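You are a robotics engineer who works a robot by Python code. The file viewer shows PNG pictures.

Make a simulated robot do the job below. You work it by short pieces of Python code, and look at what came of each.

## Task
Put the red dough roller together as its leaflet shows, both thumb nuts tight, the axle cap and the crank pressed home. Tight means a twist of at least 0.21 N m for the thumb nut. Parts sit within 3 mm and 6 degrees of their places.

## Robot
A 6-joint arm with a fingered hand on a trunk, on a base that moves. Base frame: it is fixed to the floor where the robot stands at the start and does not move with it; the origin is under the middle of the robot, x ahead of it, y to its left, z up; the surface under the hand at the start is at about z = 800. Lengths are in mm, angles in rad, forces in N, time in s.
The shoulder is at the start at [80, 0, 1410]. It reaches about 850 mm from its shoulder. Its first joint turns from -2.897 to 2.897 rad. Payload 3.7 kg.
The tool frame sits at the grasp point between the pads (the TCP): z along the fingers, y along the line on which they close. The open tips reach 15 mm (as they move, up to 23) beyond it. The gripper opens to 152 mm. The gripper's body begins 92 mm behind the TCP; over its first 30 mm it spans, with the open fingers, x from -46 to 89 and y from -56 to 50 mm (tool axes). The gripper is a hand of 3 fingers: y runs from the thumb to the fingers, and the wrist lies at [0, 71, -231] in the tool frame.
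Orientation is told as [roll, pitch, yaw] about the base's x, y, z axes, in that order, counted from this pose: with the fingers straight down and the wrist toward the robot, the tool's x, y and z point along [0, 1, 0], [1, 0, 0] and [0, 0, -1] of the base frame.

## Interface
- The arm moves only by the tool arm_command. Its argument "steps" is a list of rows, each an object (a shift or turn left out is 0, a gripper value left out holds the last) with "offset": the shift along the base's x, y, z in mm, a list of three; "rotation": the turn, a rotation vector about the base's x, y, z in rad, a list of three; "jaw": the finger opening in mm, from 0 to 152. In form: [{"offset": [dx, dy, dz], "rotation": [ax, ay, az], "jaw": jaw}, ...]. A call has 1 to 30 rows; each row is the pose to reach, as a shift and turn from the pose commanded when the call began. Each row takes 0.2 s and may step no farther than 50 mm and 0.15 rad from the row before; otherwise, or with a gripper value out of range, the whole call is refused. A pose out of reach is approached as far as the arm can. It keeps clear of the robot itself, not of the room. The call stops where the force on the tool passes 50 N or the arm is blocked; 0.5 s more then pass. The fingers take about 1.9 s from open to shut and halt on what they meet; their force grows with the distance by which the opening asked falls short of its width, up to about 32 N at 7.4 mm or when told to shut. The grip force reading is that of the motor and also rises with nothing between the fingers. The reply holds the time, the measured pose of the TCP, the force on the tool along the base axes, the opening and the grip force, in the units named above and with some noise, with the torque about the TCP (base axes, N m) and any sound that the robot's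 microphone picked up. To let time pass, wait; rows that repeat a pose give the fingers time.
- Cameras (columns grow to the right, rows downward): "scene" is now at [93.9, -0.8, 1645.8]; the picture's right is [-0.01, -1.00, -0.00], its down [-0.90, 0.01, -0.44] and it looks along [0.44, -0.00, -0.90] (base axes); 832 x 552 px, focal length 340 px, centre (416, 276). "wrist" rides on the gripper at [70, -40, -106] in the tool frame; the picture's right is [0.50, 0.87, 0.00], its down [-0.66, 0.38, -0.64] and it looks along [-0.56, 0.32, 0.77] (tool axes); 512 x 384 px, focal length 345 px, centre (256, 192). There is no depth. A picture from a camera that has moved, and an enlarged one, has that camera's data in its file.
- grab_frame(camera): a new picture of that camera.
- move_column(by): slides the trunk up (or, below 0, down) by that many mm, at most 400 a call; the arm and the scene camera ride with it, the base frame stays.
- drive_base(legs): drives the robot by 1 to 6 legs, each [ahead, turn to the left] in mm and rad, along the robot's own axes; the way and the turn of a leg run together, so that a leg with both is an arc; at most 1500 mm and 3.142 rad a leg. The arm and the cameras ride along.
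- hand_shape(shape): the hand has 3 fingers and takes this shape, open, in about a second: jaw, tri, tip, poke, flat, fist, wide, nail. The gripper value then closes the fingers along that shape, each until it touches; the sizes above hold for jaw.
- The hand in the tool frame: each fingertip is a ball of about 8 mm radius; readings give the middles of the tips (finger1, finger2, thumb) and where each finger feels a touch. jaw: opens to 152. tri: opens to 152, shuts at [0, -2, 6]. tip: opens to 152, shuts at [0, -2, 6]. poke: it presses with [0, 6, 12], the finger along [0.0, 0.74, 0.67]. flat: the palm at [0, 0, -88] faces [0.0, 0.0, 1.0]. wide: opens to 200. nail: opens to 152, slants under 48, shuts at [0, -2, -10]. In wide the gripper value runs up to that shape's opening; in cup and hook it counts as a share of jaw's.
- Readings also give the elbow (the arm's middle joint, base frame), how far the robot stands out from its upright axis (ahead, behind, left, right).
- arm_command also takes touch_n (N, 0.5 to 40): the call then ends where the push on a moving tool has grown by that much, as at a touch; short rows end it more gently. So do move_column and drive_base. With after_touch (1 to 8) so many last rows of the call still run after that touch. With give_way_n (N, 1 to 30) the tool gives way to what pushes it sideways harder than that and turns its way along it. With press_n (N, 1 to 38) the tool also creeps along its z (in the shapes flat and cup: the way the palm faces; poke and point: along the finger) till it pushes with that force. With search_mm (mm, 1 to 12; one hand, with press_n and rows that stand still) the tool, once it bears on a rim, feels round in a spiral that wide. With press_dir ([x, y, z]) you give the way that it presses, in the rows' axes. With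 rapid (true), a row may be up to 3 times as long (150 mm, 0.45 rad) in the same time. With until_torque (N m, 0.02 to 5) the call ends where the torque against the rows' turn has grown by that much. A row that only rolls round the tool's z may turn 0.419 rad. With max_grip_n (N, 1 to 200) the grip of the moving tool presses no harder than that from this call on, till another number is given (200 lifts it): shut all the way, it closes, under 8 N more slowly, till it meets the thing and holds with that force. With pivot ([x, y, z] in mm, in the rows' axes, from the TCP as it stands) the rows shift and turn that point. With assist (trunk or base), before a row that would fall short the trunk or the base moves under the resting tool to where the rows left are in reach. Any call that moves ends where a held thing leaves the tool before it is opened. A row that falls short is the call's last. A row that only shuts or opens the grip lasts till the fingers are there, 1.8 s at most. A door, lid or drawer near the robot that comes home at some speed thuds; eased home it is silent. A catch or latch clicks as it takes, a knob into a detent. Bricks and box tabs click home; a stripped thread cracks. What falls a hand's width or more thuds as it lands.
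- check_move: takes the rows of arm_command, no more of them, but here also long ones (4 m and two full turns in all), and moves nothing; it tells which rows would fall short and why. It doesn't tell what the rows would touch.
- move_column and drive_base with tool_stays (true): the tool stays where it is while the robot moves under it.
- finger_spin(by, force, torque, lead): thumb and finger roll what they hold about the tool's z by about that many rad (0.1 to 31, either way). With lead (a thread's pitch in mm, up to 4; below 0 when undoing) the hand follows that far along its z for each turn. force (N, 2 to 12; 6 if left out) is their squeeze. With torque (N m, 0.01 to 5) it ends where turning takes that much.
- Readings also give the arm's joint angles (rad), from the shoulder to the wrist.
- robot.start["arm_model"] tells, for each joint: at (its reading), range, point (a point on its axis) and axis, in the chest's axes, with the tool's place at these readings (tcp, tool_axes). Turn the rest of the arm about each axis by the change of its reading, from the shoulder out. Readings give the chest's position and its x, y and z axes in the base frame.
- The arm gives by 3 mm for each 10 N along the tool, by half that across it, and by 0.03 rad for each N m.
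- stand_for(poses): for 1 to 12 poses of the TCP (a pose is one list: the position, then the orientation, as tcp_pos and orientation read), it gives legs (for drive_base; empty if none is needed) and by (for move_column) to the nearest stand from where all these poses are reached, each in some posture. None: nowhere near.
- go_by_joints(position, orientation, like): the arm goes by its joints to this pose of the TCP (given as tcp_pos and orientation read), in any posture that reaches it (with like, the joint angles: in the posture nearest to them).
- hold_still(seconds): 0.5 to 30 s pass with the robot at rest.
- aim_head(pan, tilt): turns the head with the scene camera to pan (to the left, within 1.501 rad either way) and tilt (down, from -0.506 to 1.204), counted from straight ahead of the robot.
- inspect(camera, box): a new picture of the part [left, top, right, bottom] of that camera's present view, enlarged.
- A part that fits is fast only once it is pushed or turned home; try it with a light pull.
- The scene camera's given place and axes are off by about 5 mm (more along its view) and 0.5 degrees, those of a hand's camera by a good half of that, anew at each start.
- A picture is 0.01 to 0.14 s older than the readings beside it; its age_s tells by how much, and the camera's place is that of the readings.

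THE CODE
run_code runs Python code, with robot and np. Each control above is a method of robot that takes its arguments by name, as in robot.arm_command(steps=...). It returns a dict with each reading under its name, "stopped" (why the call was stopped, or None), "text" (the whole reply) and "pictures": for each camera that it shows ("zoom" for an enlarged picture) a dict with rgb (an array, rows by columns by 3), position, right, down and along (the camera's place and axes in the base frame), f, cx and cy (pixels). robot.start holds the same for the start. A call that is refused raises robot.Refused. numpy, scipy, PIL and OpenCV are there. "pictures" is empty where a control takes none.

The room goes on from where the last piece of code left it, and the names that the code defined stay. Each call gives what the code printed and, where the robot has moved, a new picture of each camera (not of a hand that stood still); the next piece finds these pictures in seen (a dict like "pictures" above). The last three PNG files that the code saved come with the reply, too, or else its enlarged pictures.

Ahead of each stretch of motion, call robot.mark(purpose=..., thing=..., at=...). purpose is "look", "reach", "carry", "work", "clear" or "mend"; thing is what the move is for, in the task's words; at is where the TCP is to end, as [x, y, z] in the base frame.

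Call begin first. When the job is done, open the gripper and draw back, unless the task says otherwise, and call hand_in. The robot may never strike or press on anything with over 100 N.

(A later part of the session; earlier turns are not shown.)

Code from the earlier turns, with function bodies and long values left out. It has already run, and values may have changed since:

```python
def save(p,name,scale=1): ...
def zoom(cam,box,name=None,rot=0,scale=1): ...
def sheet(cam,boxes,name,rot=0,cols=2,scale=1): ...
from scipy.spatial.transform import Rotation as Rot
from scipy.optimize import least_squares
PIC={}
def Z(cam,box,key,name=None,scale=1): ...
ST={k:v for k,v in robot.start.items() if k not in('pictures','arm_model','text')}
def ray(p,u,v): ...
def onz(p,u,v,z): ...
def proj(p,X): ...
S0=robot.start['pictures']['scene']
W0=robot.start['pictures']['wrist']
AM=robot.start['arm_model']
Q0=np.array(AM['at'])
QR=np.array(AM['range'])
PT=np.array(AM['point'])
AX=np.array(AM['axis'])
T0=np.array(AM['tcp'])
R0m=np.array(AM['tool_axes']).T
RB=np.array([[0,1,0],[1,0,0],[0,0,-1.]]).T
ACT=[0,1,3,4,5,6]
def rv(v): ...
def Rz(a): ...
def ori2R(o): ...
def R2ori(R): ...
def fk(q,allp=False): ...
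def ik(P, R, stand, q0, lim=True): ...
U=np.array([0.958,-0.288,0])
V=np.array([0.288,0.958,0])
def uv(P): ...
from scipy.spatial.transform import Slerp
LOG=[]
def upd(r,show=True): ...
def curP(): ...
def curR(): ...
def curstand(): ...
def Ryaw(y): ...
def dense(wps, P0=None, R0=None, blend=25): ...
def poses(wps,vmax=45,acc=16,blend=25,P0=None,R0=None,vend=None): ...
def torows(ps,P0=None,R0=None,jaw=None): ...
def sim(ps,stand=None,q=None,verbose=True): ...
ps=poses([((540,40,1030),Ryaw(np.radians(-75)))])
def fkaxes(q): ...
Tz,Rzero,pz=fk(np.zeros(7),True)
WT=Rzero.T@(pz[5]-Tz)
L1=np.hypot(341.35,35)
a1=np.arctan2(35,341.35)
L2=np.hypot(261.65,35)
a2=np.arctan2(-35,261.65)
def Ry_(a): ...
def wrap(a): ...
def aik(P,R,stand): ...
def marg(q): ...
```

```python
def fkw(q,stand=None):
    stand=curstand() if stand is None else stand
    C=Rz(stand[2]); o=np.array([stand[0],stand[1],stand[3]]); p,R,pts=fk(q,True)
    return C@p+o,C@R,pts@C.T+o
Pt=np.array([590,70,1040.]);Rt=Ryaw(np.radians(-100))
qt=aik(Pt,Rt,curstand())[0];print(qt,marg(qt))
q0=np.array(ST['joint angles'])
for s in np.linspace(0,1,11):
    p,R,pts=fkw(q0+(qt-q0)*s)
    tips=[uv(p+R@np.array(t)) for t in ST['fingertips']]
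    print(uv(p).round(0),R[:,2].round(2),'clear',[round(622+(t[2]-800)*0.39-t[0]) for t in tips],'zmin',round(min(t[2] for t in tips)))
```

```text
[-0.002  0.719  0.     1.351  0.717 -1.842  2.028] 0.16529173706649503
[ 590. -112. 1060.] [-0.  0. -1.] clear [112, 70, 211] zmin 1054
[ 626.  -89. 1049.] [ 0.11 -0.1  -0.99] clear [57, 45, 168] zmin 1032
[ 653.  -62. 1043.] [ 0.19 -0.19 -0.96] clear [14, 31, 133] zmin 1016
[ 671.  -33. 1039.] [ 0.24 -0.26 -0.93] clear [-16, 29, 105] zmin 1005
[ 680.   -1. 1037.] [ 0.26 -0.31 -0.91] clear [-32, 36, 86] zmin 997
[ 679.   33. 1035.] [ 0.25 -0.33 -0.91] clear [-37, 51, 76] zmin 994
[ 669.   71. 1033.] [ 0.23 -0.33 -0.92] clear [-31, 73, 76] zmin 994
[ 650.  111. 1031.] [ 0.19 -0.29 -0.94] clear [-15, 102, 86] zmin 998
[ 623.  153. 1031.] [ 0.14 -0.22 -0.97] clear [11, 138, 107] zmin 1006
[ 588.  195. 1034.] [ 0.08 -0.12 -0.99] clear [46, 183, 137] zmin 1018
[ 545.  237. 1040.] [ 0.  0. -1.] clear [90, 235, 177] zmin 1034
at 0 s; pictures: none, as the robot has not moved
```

```python
def chk(ps,**k):
    rows=torows(ps,**k)
    t=robot.check_move(steps=rows[:30])['text']; return t
qs=np.array([0.47,1.28,0,0.3,-0.1,-1.97,-0.2]); p1,R1,_=fkw(qs); print(uv(p1),R1[:,2])
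for wps in ([((590,70,1040),Ryaw(np.radians(-100)))],
            [((560,-230,1050),rv(-V*0.15)@Ryaw(np.radians(-25))),((590,70,1040),Ryaw(np.radians(-100)))],
            [((560,-230,1050),rv(-V*0.25)@Ryaw(np.radians(-25))),((590,70,1040),rv(-V*0.25)@Ryaw(np.radians(-100)))]):
    ps=poses(wps); print(chk(ps))
    print([ (round(marg(aik(P,R,curstand())[0]),2),round(aik(P,R,curstand())[0][3],2)) if aik(P,R,curstand()) else None for P,R in ps])
for Pt,y in [((500,100,1060),-120),((480,150,1060),-137),((520,200,1060),-137),((450,200,1040),-137)]:
    qt=aik(Pt,Ryaw(np.radians(y)),curstand())[0]; c=[];zm=[]
    for s in np.linspace(0,1,21):
        p,R,pts=fkw(q0+(qt-q0)*s); tips=[uv(p+R@np.array(t)) for t in ST['fingertips']]
        c.append(min(622+(t[2]-800)*0.39-t[0] for t in tips)); zm.append(min(t[2] for t in tips))
    print(Pt,y,qt,marg(qt),min(c),min(zm))
```

```text
[ 666.559  -88.871 1071.813] [ 0.275 -0.103 -0.956]
would fall short: row 1, 2, 3, 4, 5, 6, 7, 8, 9, 10, 11, 12, 13, 14, 15 (row 1: joint 3, 5 at its end (1 is at the shoulder); short by 8.0 mm and 0.035 rad; another posture of the arm reaches the last pose; with assist the robot looks for a place from which the rows are in reach)
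fingertips at the last pose, as now bent (base frame): [[653.0, 17.0, 1035.0], [510.0, 42.0, 1035.0], [603.0, 154.0, 1034.0]]
[(np.float64(-0.23), np.float64(0.43)), (np.float64(-0.31), np.float64(0.51)), (np.float64(-0.39), np.float64(0.61)), (np.float64(-0.45), np.float64(0.7)), (np.float64(-0.48), np.float64(0.79)), (np.float64(-0.48), np.float64(0.87)), (np.float64(-0.44), np.float64(0.95)), (np.float64(-0.39), np.float64(1.02)), (np.float64(-0.32), np.float64(1.09)), (np.float64(-0.23), np.float64(1.16)), (np.float64(-0.14), np.float64(1.22)), (np.float64(-0.04), np.float64(1.27)), (np.float64(0.06), np.float64(1.32)), (np.float64(0.13), np.float64(1.34)), (np.float64(0.17), np.float64(1.35))]
would fall short: row 2, 3, 4, 5, 6, 7, 8, 9, 10, 11, 12, 13, 14, 15 (row 2: joint 3, 5 at its end (1 is at the shoulder); short by 12.0 mm and 0.105 rad; another posture of the arm reaches the last pose; with assist the robot looks for a place from which the rows are in reach)
fingertips at the last pose, as now bent (base frame): [[653.0, 17.0, 1035.0], [510.0, 42.0, 1035.0], [603.0, 154.0, 1034.0]]
[(np.float64(-0.22), np.float64(0.44)), (np.float64(-0.28), np.float64(0.55)), (np.float64(-0.34), np.float64(0.68)), (np.float64(-0.37), np.float64(0.8)), (np.float64(-0.41), np.float64(0.89)), (np.float64(-0.42), np.float64(0.96)), (np.float64(-0.41), np.float64(1.03)), (np.float64(-0.37), np.float64(1.09)), (np.float64(-0.31), np.float64(1.15)), (np.float64(-0.23), np.float64(1.2)), (np.float64(-0.14), np.float64(1.25)), (np.float64(-0.05), np.float64(1.29)), (np.float64(0.06), np.float64(1.32)), (np.float64(0.13), np.float64(1.34)), (np.float64(0.17), np.float64(1.35))]
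would fall short: row 2, 3, 4, 5, 6, 7, 8, 9, 10, 11, 12, 13, 14, 15, 16 (row 2: joint 3, 5 at its end (1 is at the shoulder); short by 10.0 mm and 0.087 rad; another posture of the arm reaches the last pose; with assist the robot looks for a place from which the rows are in reach)
fingertips at the last pose, as now bent (base frame): [[653.0, 17.0, 1054.0], [513.0, 41.0, 1018.0], [605.0, 153.0, 1032.0]]
[(np.float64(-0.24), np.float64(0.49)), (np.float64(-0.31), np.float64(0.65)), (np.float64(-0.37), np.float64(0.82)), (np.float64(-0.4), np.float64(0.95)), (np.float64(-0.41), np.float64(1.07)), (np.float64(-0.43), np.float64(1.15)), (np.float64(-0.42), np.float64(1.23)), (np.float64(-0.39), np.float64(1.3)), (np.float64(-0.34), np.float64(1.37)), (np.float64(-0.26), np.float64(1.43)), (np.float64(-0.18), np.float64(1.49)), (np.float64(-0.08), np.float64(1.54)), (np.float64(0.02), np.float64(1.58)), (np.float64(0.13), np.float64(1.62)), (np.float64(0.2), np.float64(1.63)), (np.float64(0.24), np.float64(1.64))]
(500, 100, 1060) -120 [-0.102  0.466  0.     1.938  0.581 -1.89   2.53 ] 0.11761771244885666 -36.28726736352928 996.3623756151453
(480, 150, 1060) -137 [-0.286  0.413  0.     2.037  0.3   -1.797  2.844] 0.15802545416585012 -39.75847508584218 997.7290980122601
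(520, 200, 1060) -137 [-0.374  0.536  0.     1.802  0.24  -1.672  2.872] 0.12989693963180837 -45.1613647301308 1002.2853947643264
(450, 200, 1040) -137 [-0.446  0.351  0.     2.049  0.196 -1.722  2.935] 0.0665819146482649 -40.916009646617226 984.2102394339079
at 0 s; pictures: scene, wrist
```

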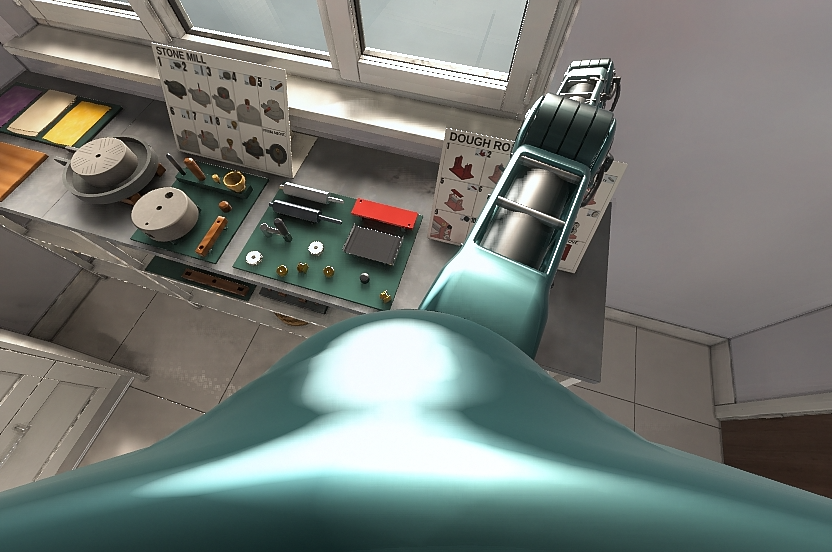

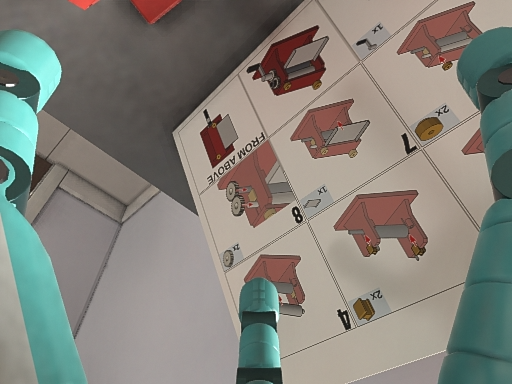

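```python
def smooth(n): 
    s=np.arange(1,n+1)/n; return s*s*(3-2*s)
ps=[]
_,_,pts=fkw(q0); W0w=curP()+curR()@WT
sh=np.array([80.1,-0.5,1409.8])
for s in smooth(16):
    az=s*np.radians(43); W=sh+Rz(az)@(W0w-sh)+np.array([0,0,-8*s])*0
    d=Rz(az)@(W0w-sh); ax=np.cross([0,0,-1],d); ax/=np.linalg.norm(ax)
    R=rv(ax*0.12*np.sin(np.pi*min(1,s**0.6)))@Ryaw(np.radians(-45)*s)
    ps.append((W-R@WT,R))
for P,R in ps:
    tips=[uv(P+R@np.array(t)) for t in ST['fingertips']]
    s=aik(P,R,curstand())
    print(uv(P).round(0),[ (round(622+(t[2]-800)*0.39-t[0]),round(t[1])) for t in tips], s[2] if s else None)
print(chk(ps))
```

```text
[ 599. -108. 1058.] [(102, -25), (61, -166), (201, -131)] [ 0.477  1.327  0.     0.102 -0.329 -2.024 -0.518]
[ 607.  -93. 1056.] [(90, -11), (54, -152), (191, -114)] [ 0.454  1.327  0.     0.101 -0.294 -2.01  -0.458]
[ 616.  -69. 1054.] [(78, 12), (48, -131), (181, -87)] [ 0.417  1.327  0.     0.101 -0.241 -2.004 -0.371]
[ 623.  -37. 1053.] [(67, 43), (43, -101), (173, -50)] [ 0.369  1.327  0.     0.101 -0.173 -2.003 -0.263]
[ 628.    3. 1052.] [(58, 80), (43, -65), (169, -6)] [ 0.312  1.327  0.     0.101 -0.092 -2.005 -0.138]
[ 628.   47. 1052.] [(53, 122), (47, -24), (169, 44)] [ 0.248  1.327  0.     0.101  0.    -2.007 -0.   ]
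[ 623.   94. 1053.] [(53, 166), (56, 20), (173, 97)] [ 0.181  1.327  0.     0.101  0.098 -2.004  0.148]
[ 615.  141. 1053.] [(57, 210), (69, 65), (182, 151)] [ 0.111  1.327  0.     0.101  0.198 -1.994  0.3  ]
[ 603.  188. 1054.] [(64, 253), (87, 109), (195, 203)] [ 0.041  1.327  0.     0.101  0.293 -1.975  0.452]
[ 588.  231. 1055.] [(74, 293), (107, 151), (210, 253)] [-0.027  1.327  0.     0.101  0.379 -1.948  0.597]
[ 572.  271. 1056.] [(87, 328), (129, 189), (225, 297)] [-0.091  1.327  0.     0.101  0.452 -1.913  0.729]
[ 556.  304. 1057.] [(99, 358), (151, 222), (241, 336)] [-0.147  1.327  0.     0.101  0.51  -1.876  0.844]
[ 541.  332. 1058.] [(111, 382), (170, 249), (254, 367)] [-0.195  1.327  0.     0.101  0.554 -1.839  0.939]
[ 530.  353. 1059.] [(121, 400), (185, 269), (265, 390)] [-0.232  1.327  0.     0.101  0.584 -1.809  1.01 ]
[ 522.  365. 1059.] [(128, 411), (195, 282), (273, 405)] [-0.256  1.327  0.     0.101  0.601 -1.788  1.055]
[ 519.  370. 1059.] [(130, 415), (199, 286), (275, 410)] [-0.265  1.327  0.     0.101  0.607 -1.78   1.071]
every row is in reach
fingertips at the last pose, as now bent (base frame): [[683.0, 228.0, 1054.0], [580.0, 125.0, 1054.0], [543.0, 265.0, 1054.0]]
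at 0 s; pictures: scene, wrist
```

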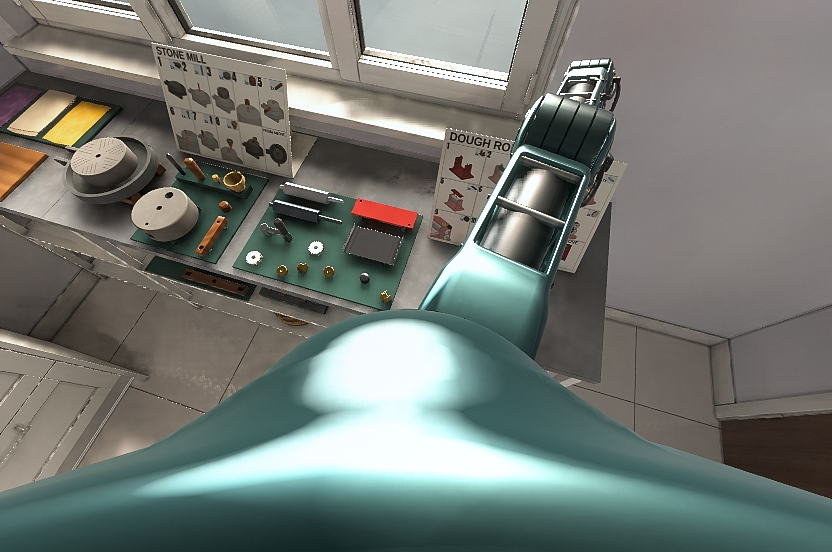

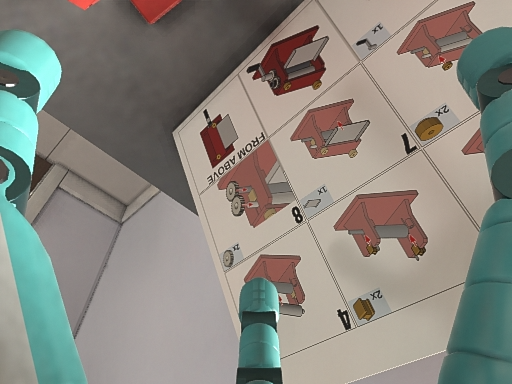

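```python
for k,(cx,cy) in dict(dark=(305,212),light=(312,194),crank=(277,230),gear1=(254,258),gear2=(316,248),nut1=(282,270),nut2=(329,272),blk1=(302,268),plate=(384,213),tray=(373,243),cap=(364,278),blk2=(385,296)).items():
    Z('scene',[cx-48,cy-32,cx+48,cy+32],'s0_'+k)
Z('wrist',[60,0,200,105],'w0_base')
PIC['S0']=dict(S0,cam='scene',state=dict(ST));PIC['W0']=dict(W0,cam='wrist',state=dict(ST))
robot.mark(purpose='reach',thing='dark roller',at=[float(x) for x in ps[-1][0]])
r=upd(robot.arm_command(steps=torows(ps)))
print(r['text'])
```

```text
t 3.7 stop: None | tcp [601.6, 207.6, 1058.4] ori [0.005, 0.0, -0.789] F [-1.4, -0.4, 0.1] T [0.0, 0.0, 0.01] w 151.7 gf 0.0
    {"joints allow a turn about the tool's z of": [0.0, 0.0]}
time_s: 3.7
tcp_pos: [601.6, 207.6, 1058.4]
orientation: [0.005, 0.0, -0.789]
contact_force: [-1.4, -0.4, 0.1]
wrist_torque: [0.0, 0.0, 0.01]
gripper_width: 151.7
grip_force: 0.0
shape: jaw
fingertips: [[73.7, 42.0, 5.8], [-72.5, 42.3, 5.5], [0.7, -83.8, 6.3]]
joint angles: [-0.267, 1.361, 0.0, 0.021, 0.604, -1.737, 1.047]
elbow: [409.5, 90.1, 1371.8]
joints allow a turn about the tool's z of: [0.0, 0.0]
trunk travel left (down, up): [-770.0, 70.0]
robot x, y, heading: [-0.2, 0.2, -0.002]
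stands out: [703.0, 268.0, 314.0, 304.0]
chest position: [0.2, -0.5, 1409.6]
chest axes: [[1.0, 0.0, 0.0], [0.0, 1.0, 0.0], [0.0, 0.0, 1.0]]
head pan, tilt: [-0.009, 1.114]
at 4 s; pictures: scene, wrist, 034_zoom.png, 035_zoom.png, 036_zoom.png
```

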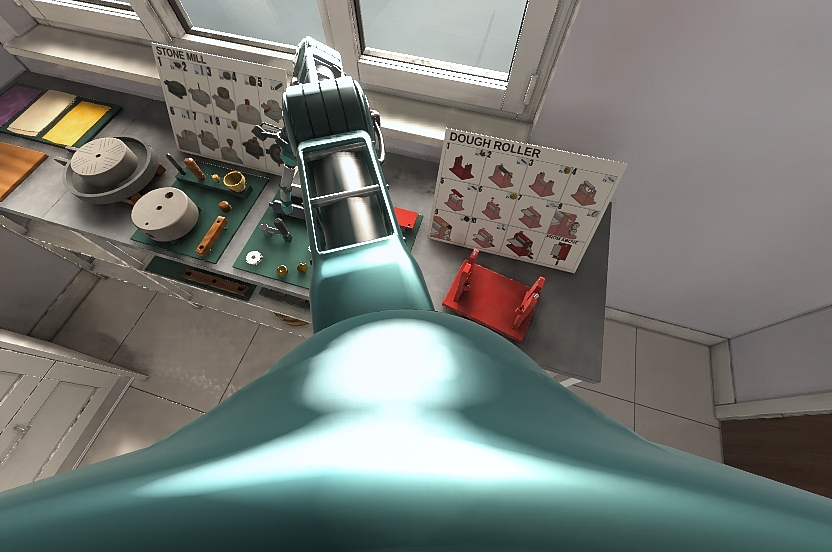

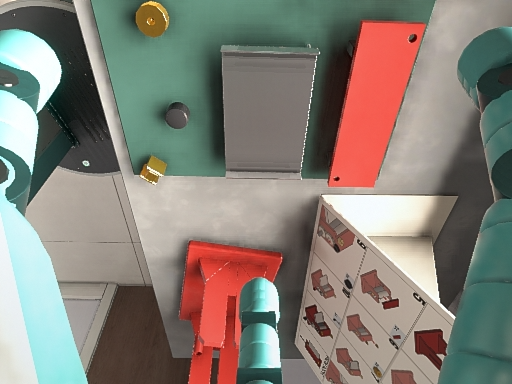

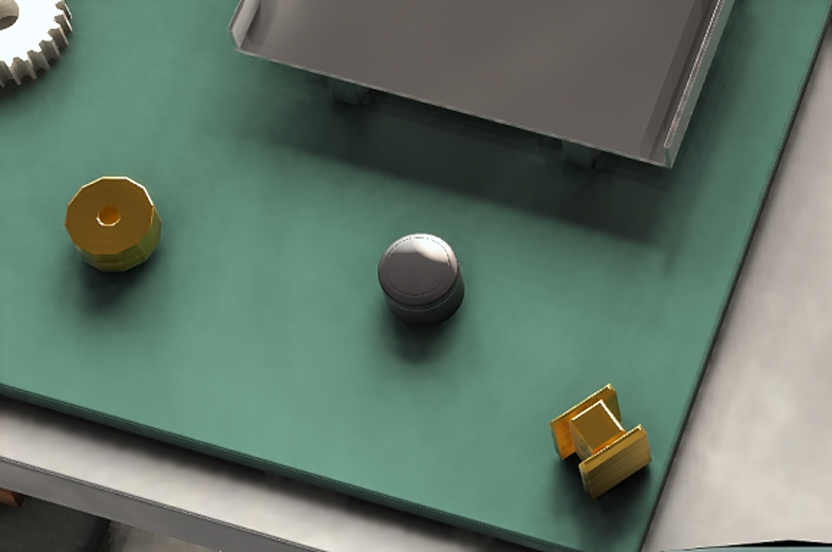

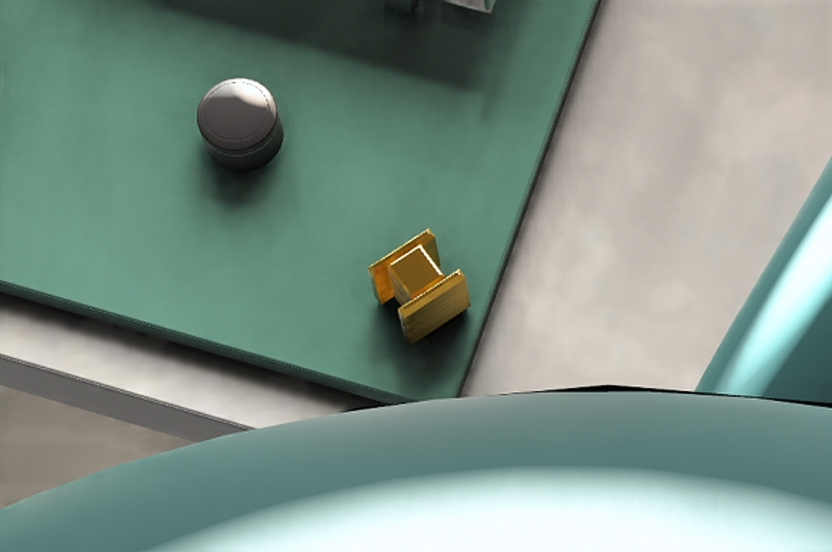

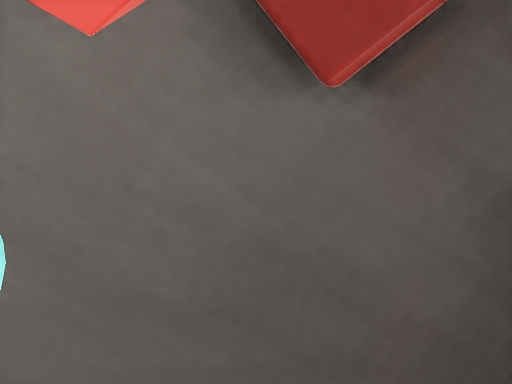

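```python
PIC['S1']=dict(seen['scene'],cam='scene',state=dict(ST));PIC['W1']=dict(seen['wrist'],cam='wrist',state=dict(ST))
Z('scene',[425,245,565,345],'s1_frame','a.png',2)
Z('wrist',[160,235,310,384],'w1_frame','b.png',2.5)
Z('scene',[425,120,635,280],'s1_leaf','c.png',2)
```

```text
at 4 s; pictures: a.png, b.png, c.png
```

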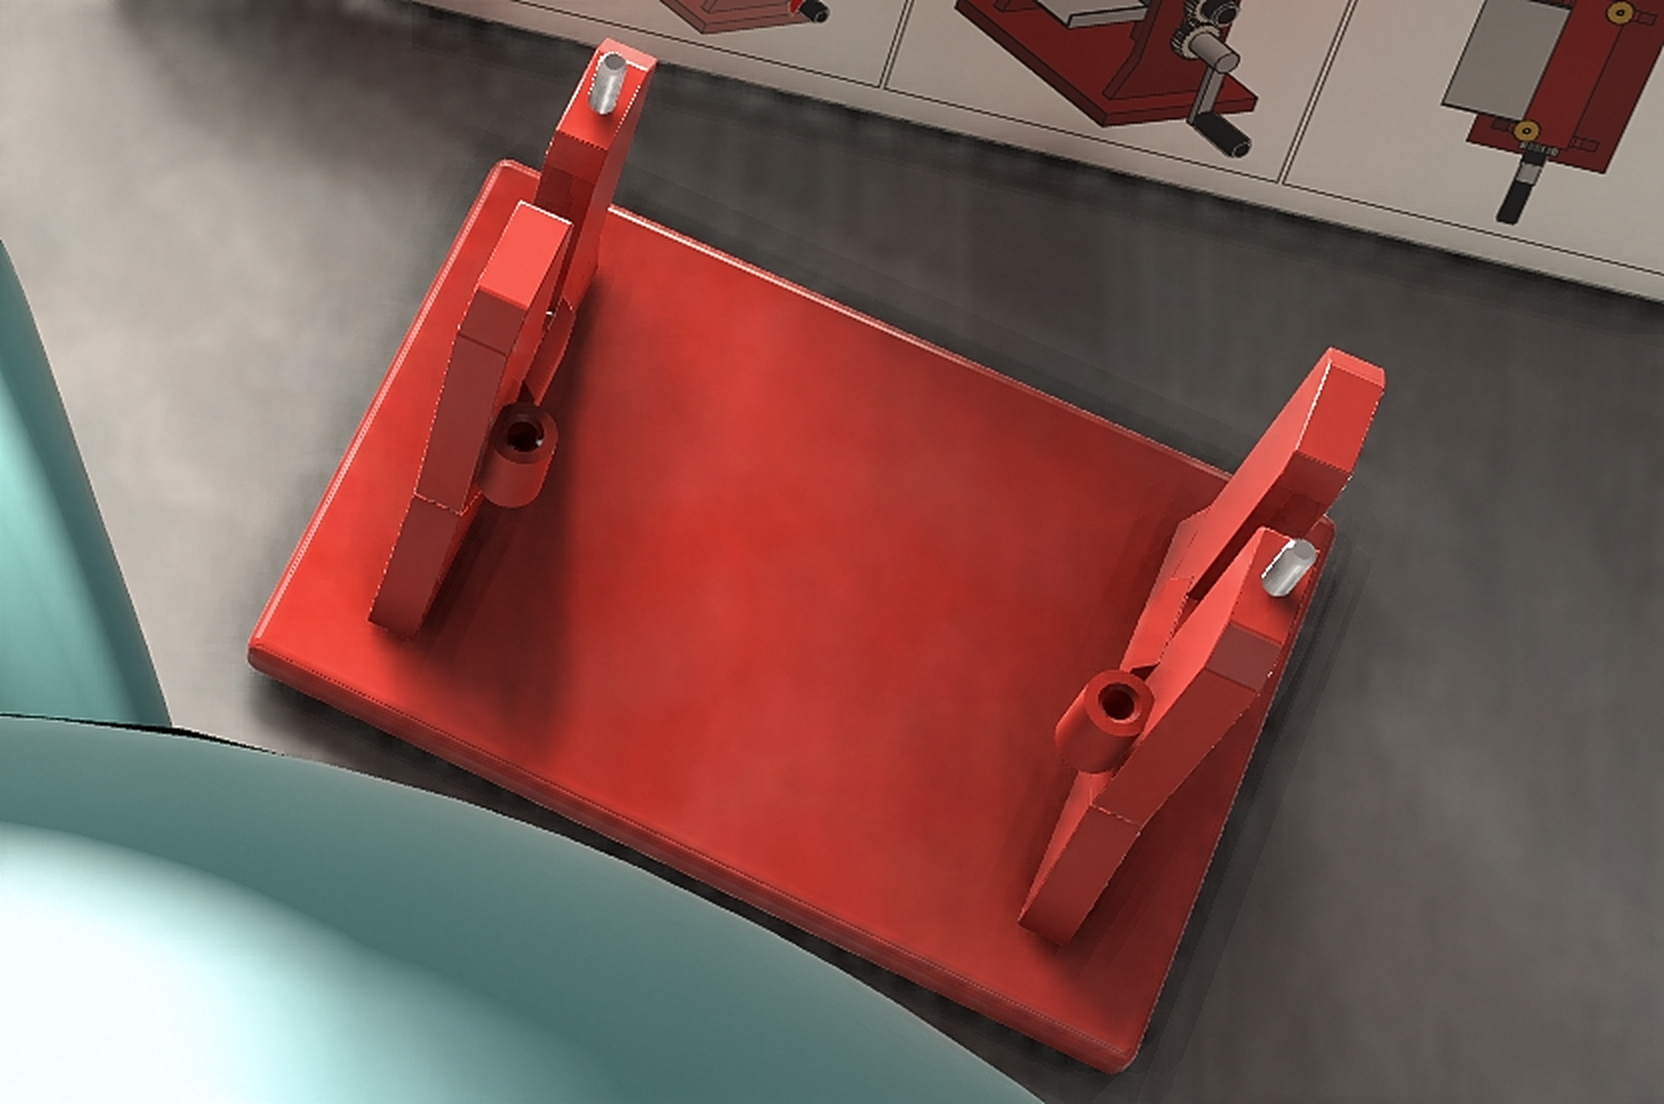

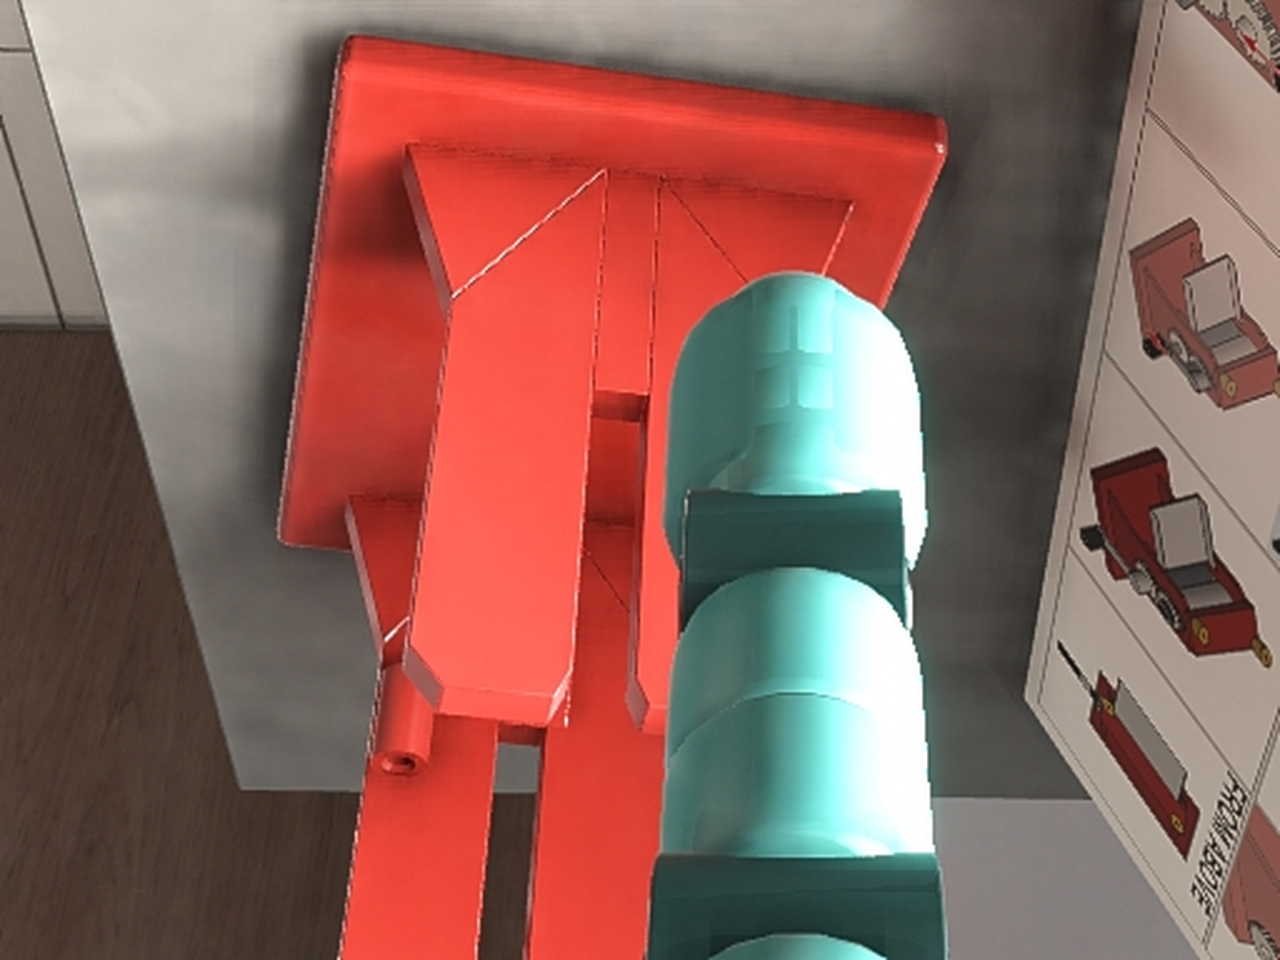

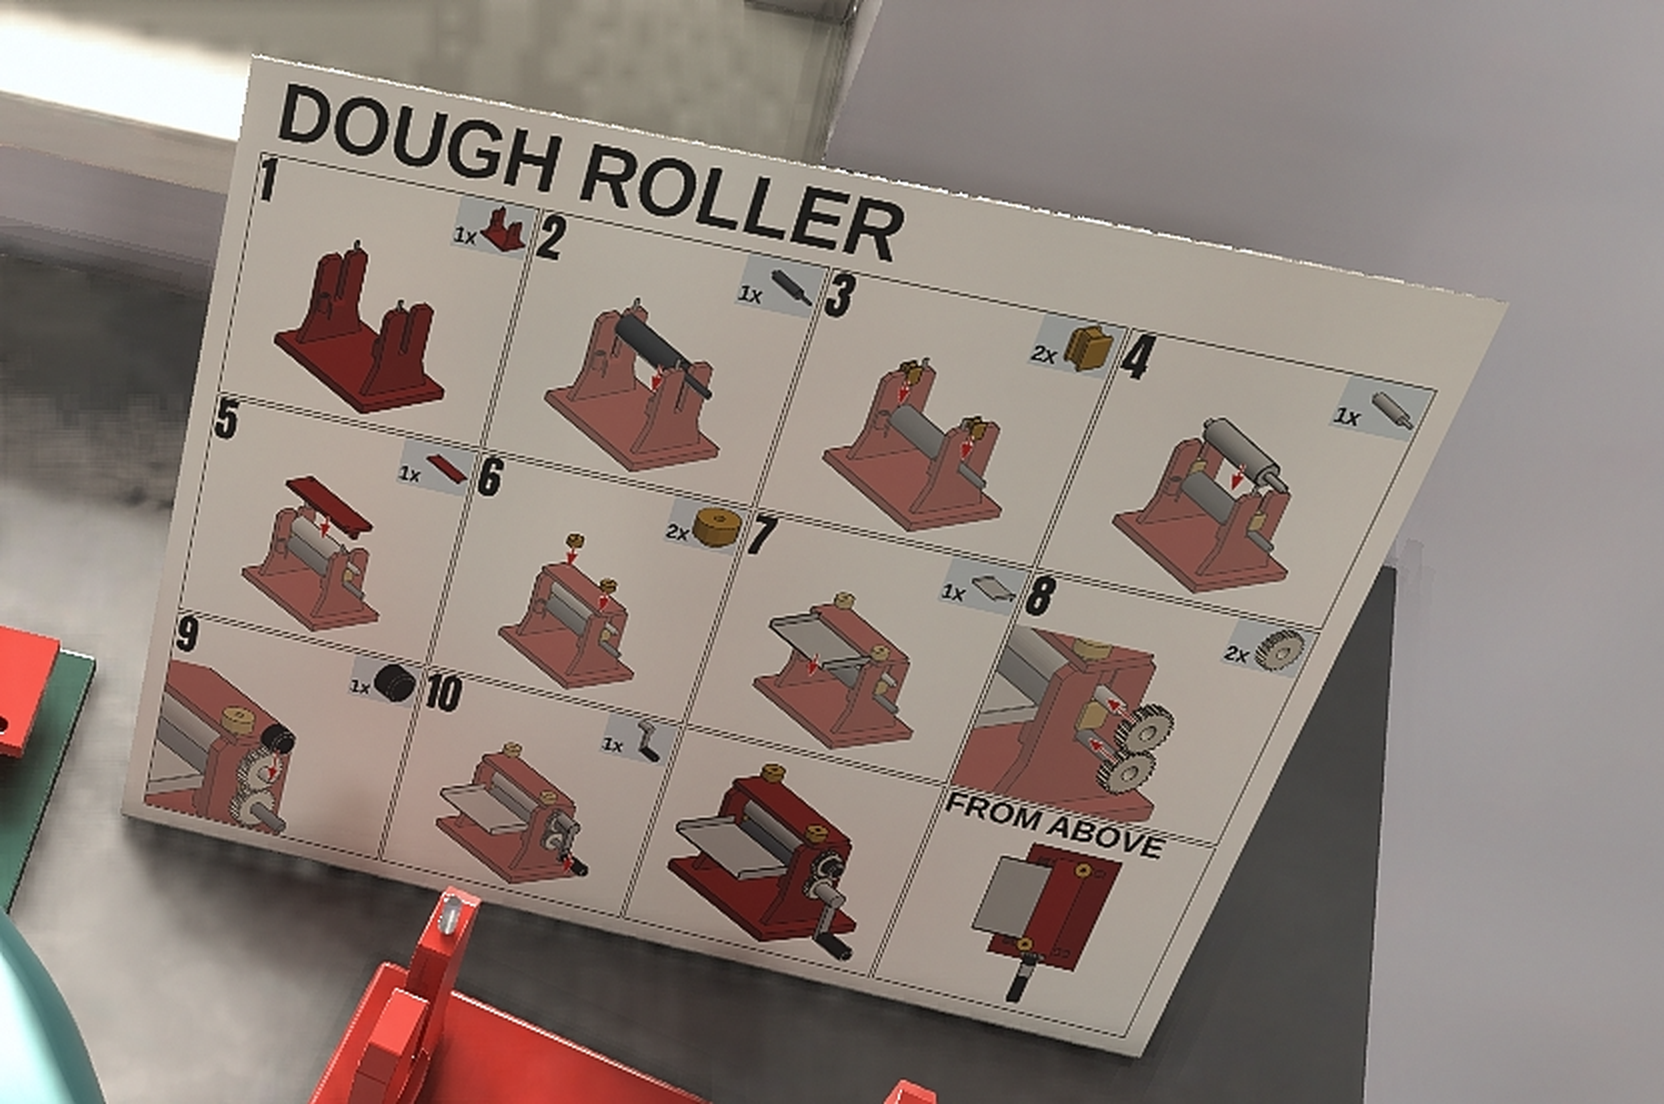

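```python
sheet('scene',[[438,142,530,203],[428,178,520,239],[428,205,520,266],[495,195,587,256]],'a.png')
Z('wrist',[205,20,345,195],'w1_tray','b.png',2.5)
Z('wrist',[315,10,435,195],'w1_plate')
Z('wrist',[120,140,190,195],'w1_blk2');Z('wrist',[140,88,215,144],'w1_cap');Z('wrist',[115,0,190,56],'w1_nut2')
sheet('wrist',[[120,140,190,195],[140,88,215,144],[115,0,190,56],[290,25,370,85]],'c.png',scale=1.4)
```

```text
at 4 s; pictures: a.png, b.png, c.png
```

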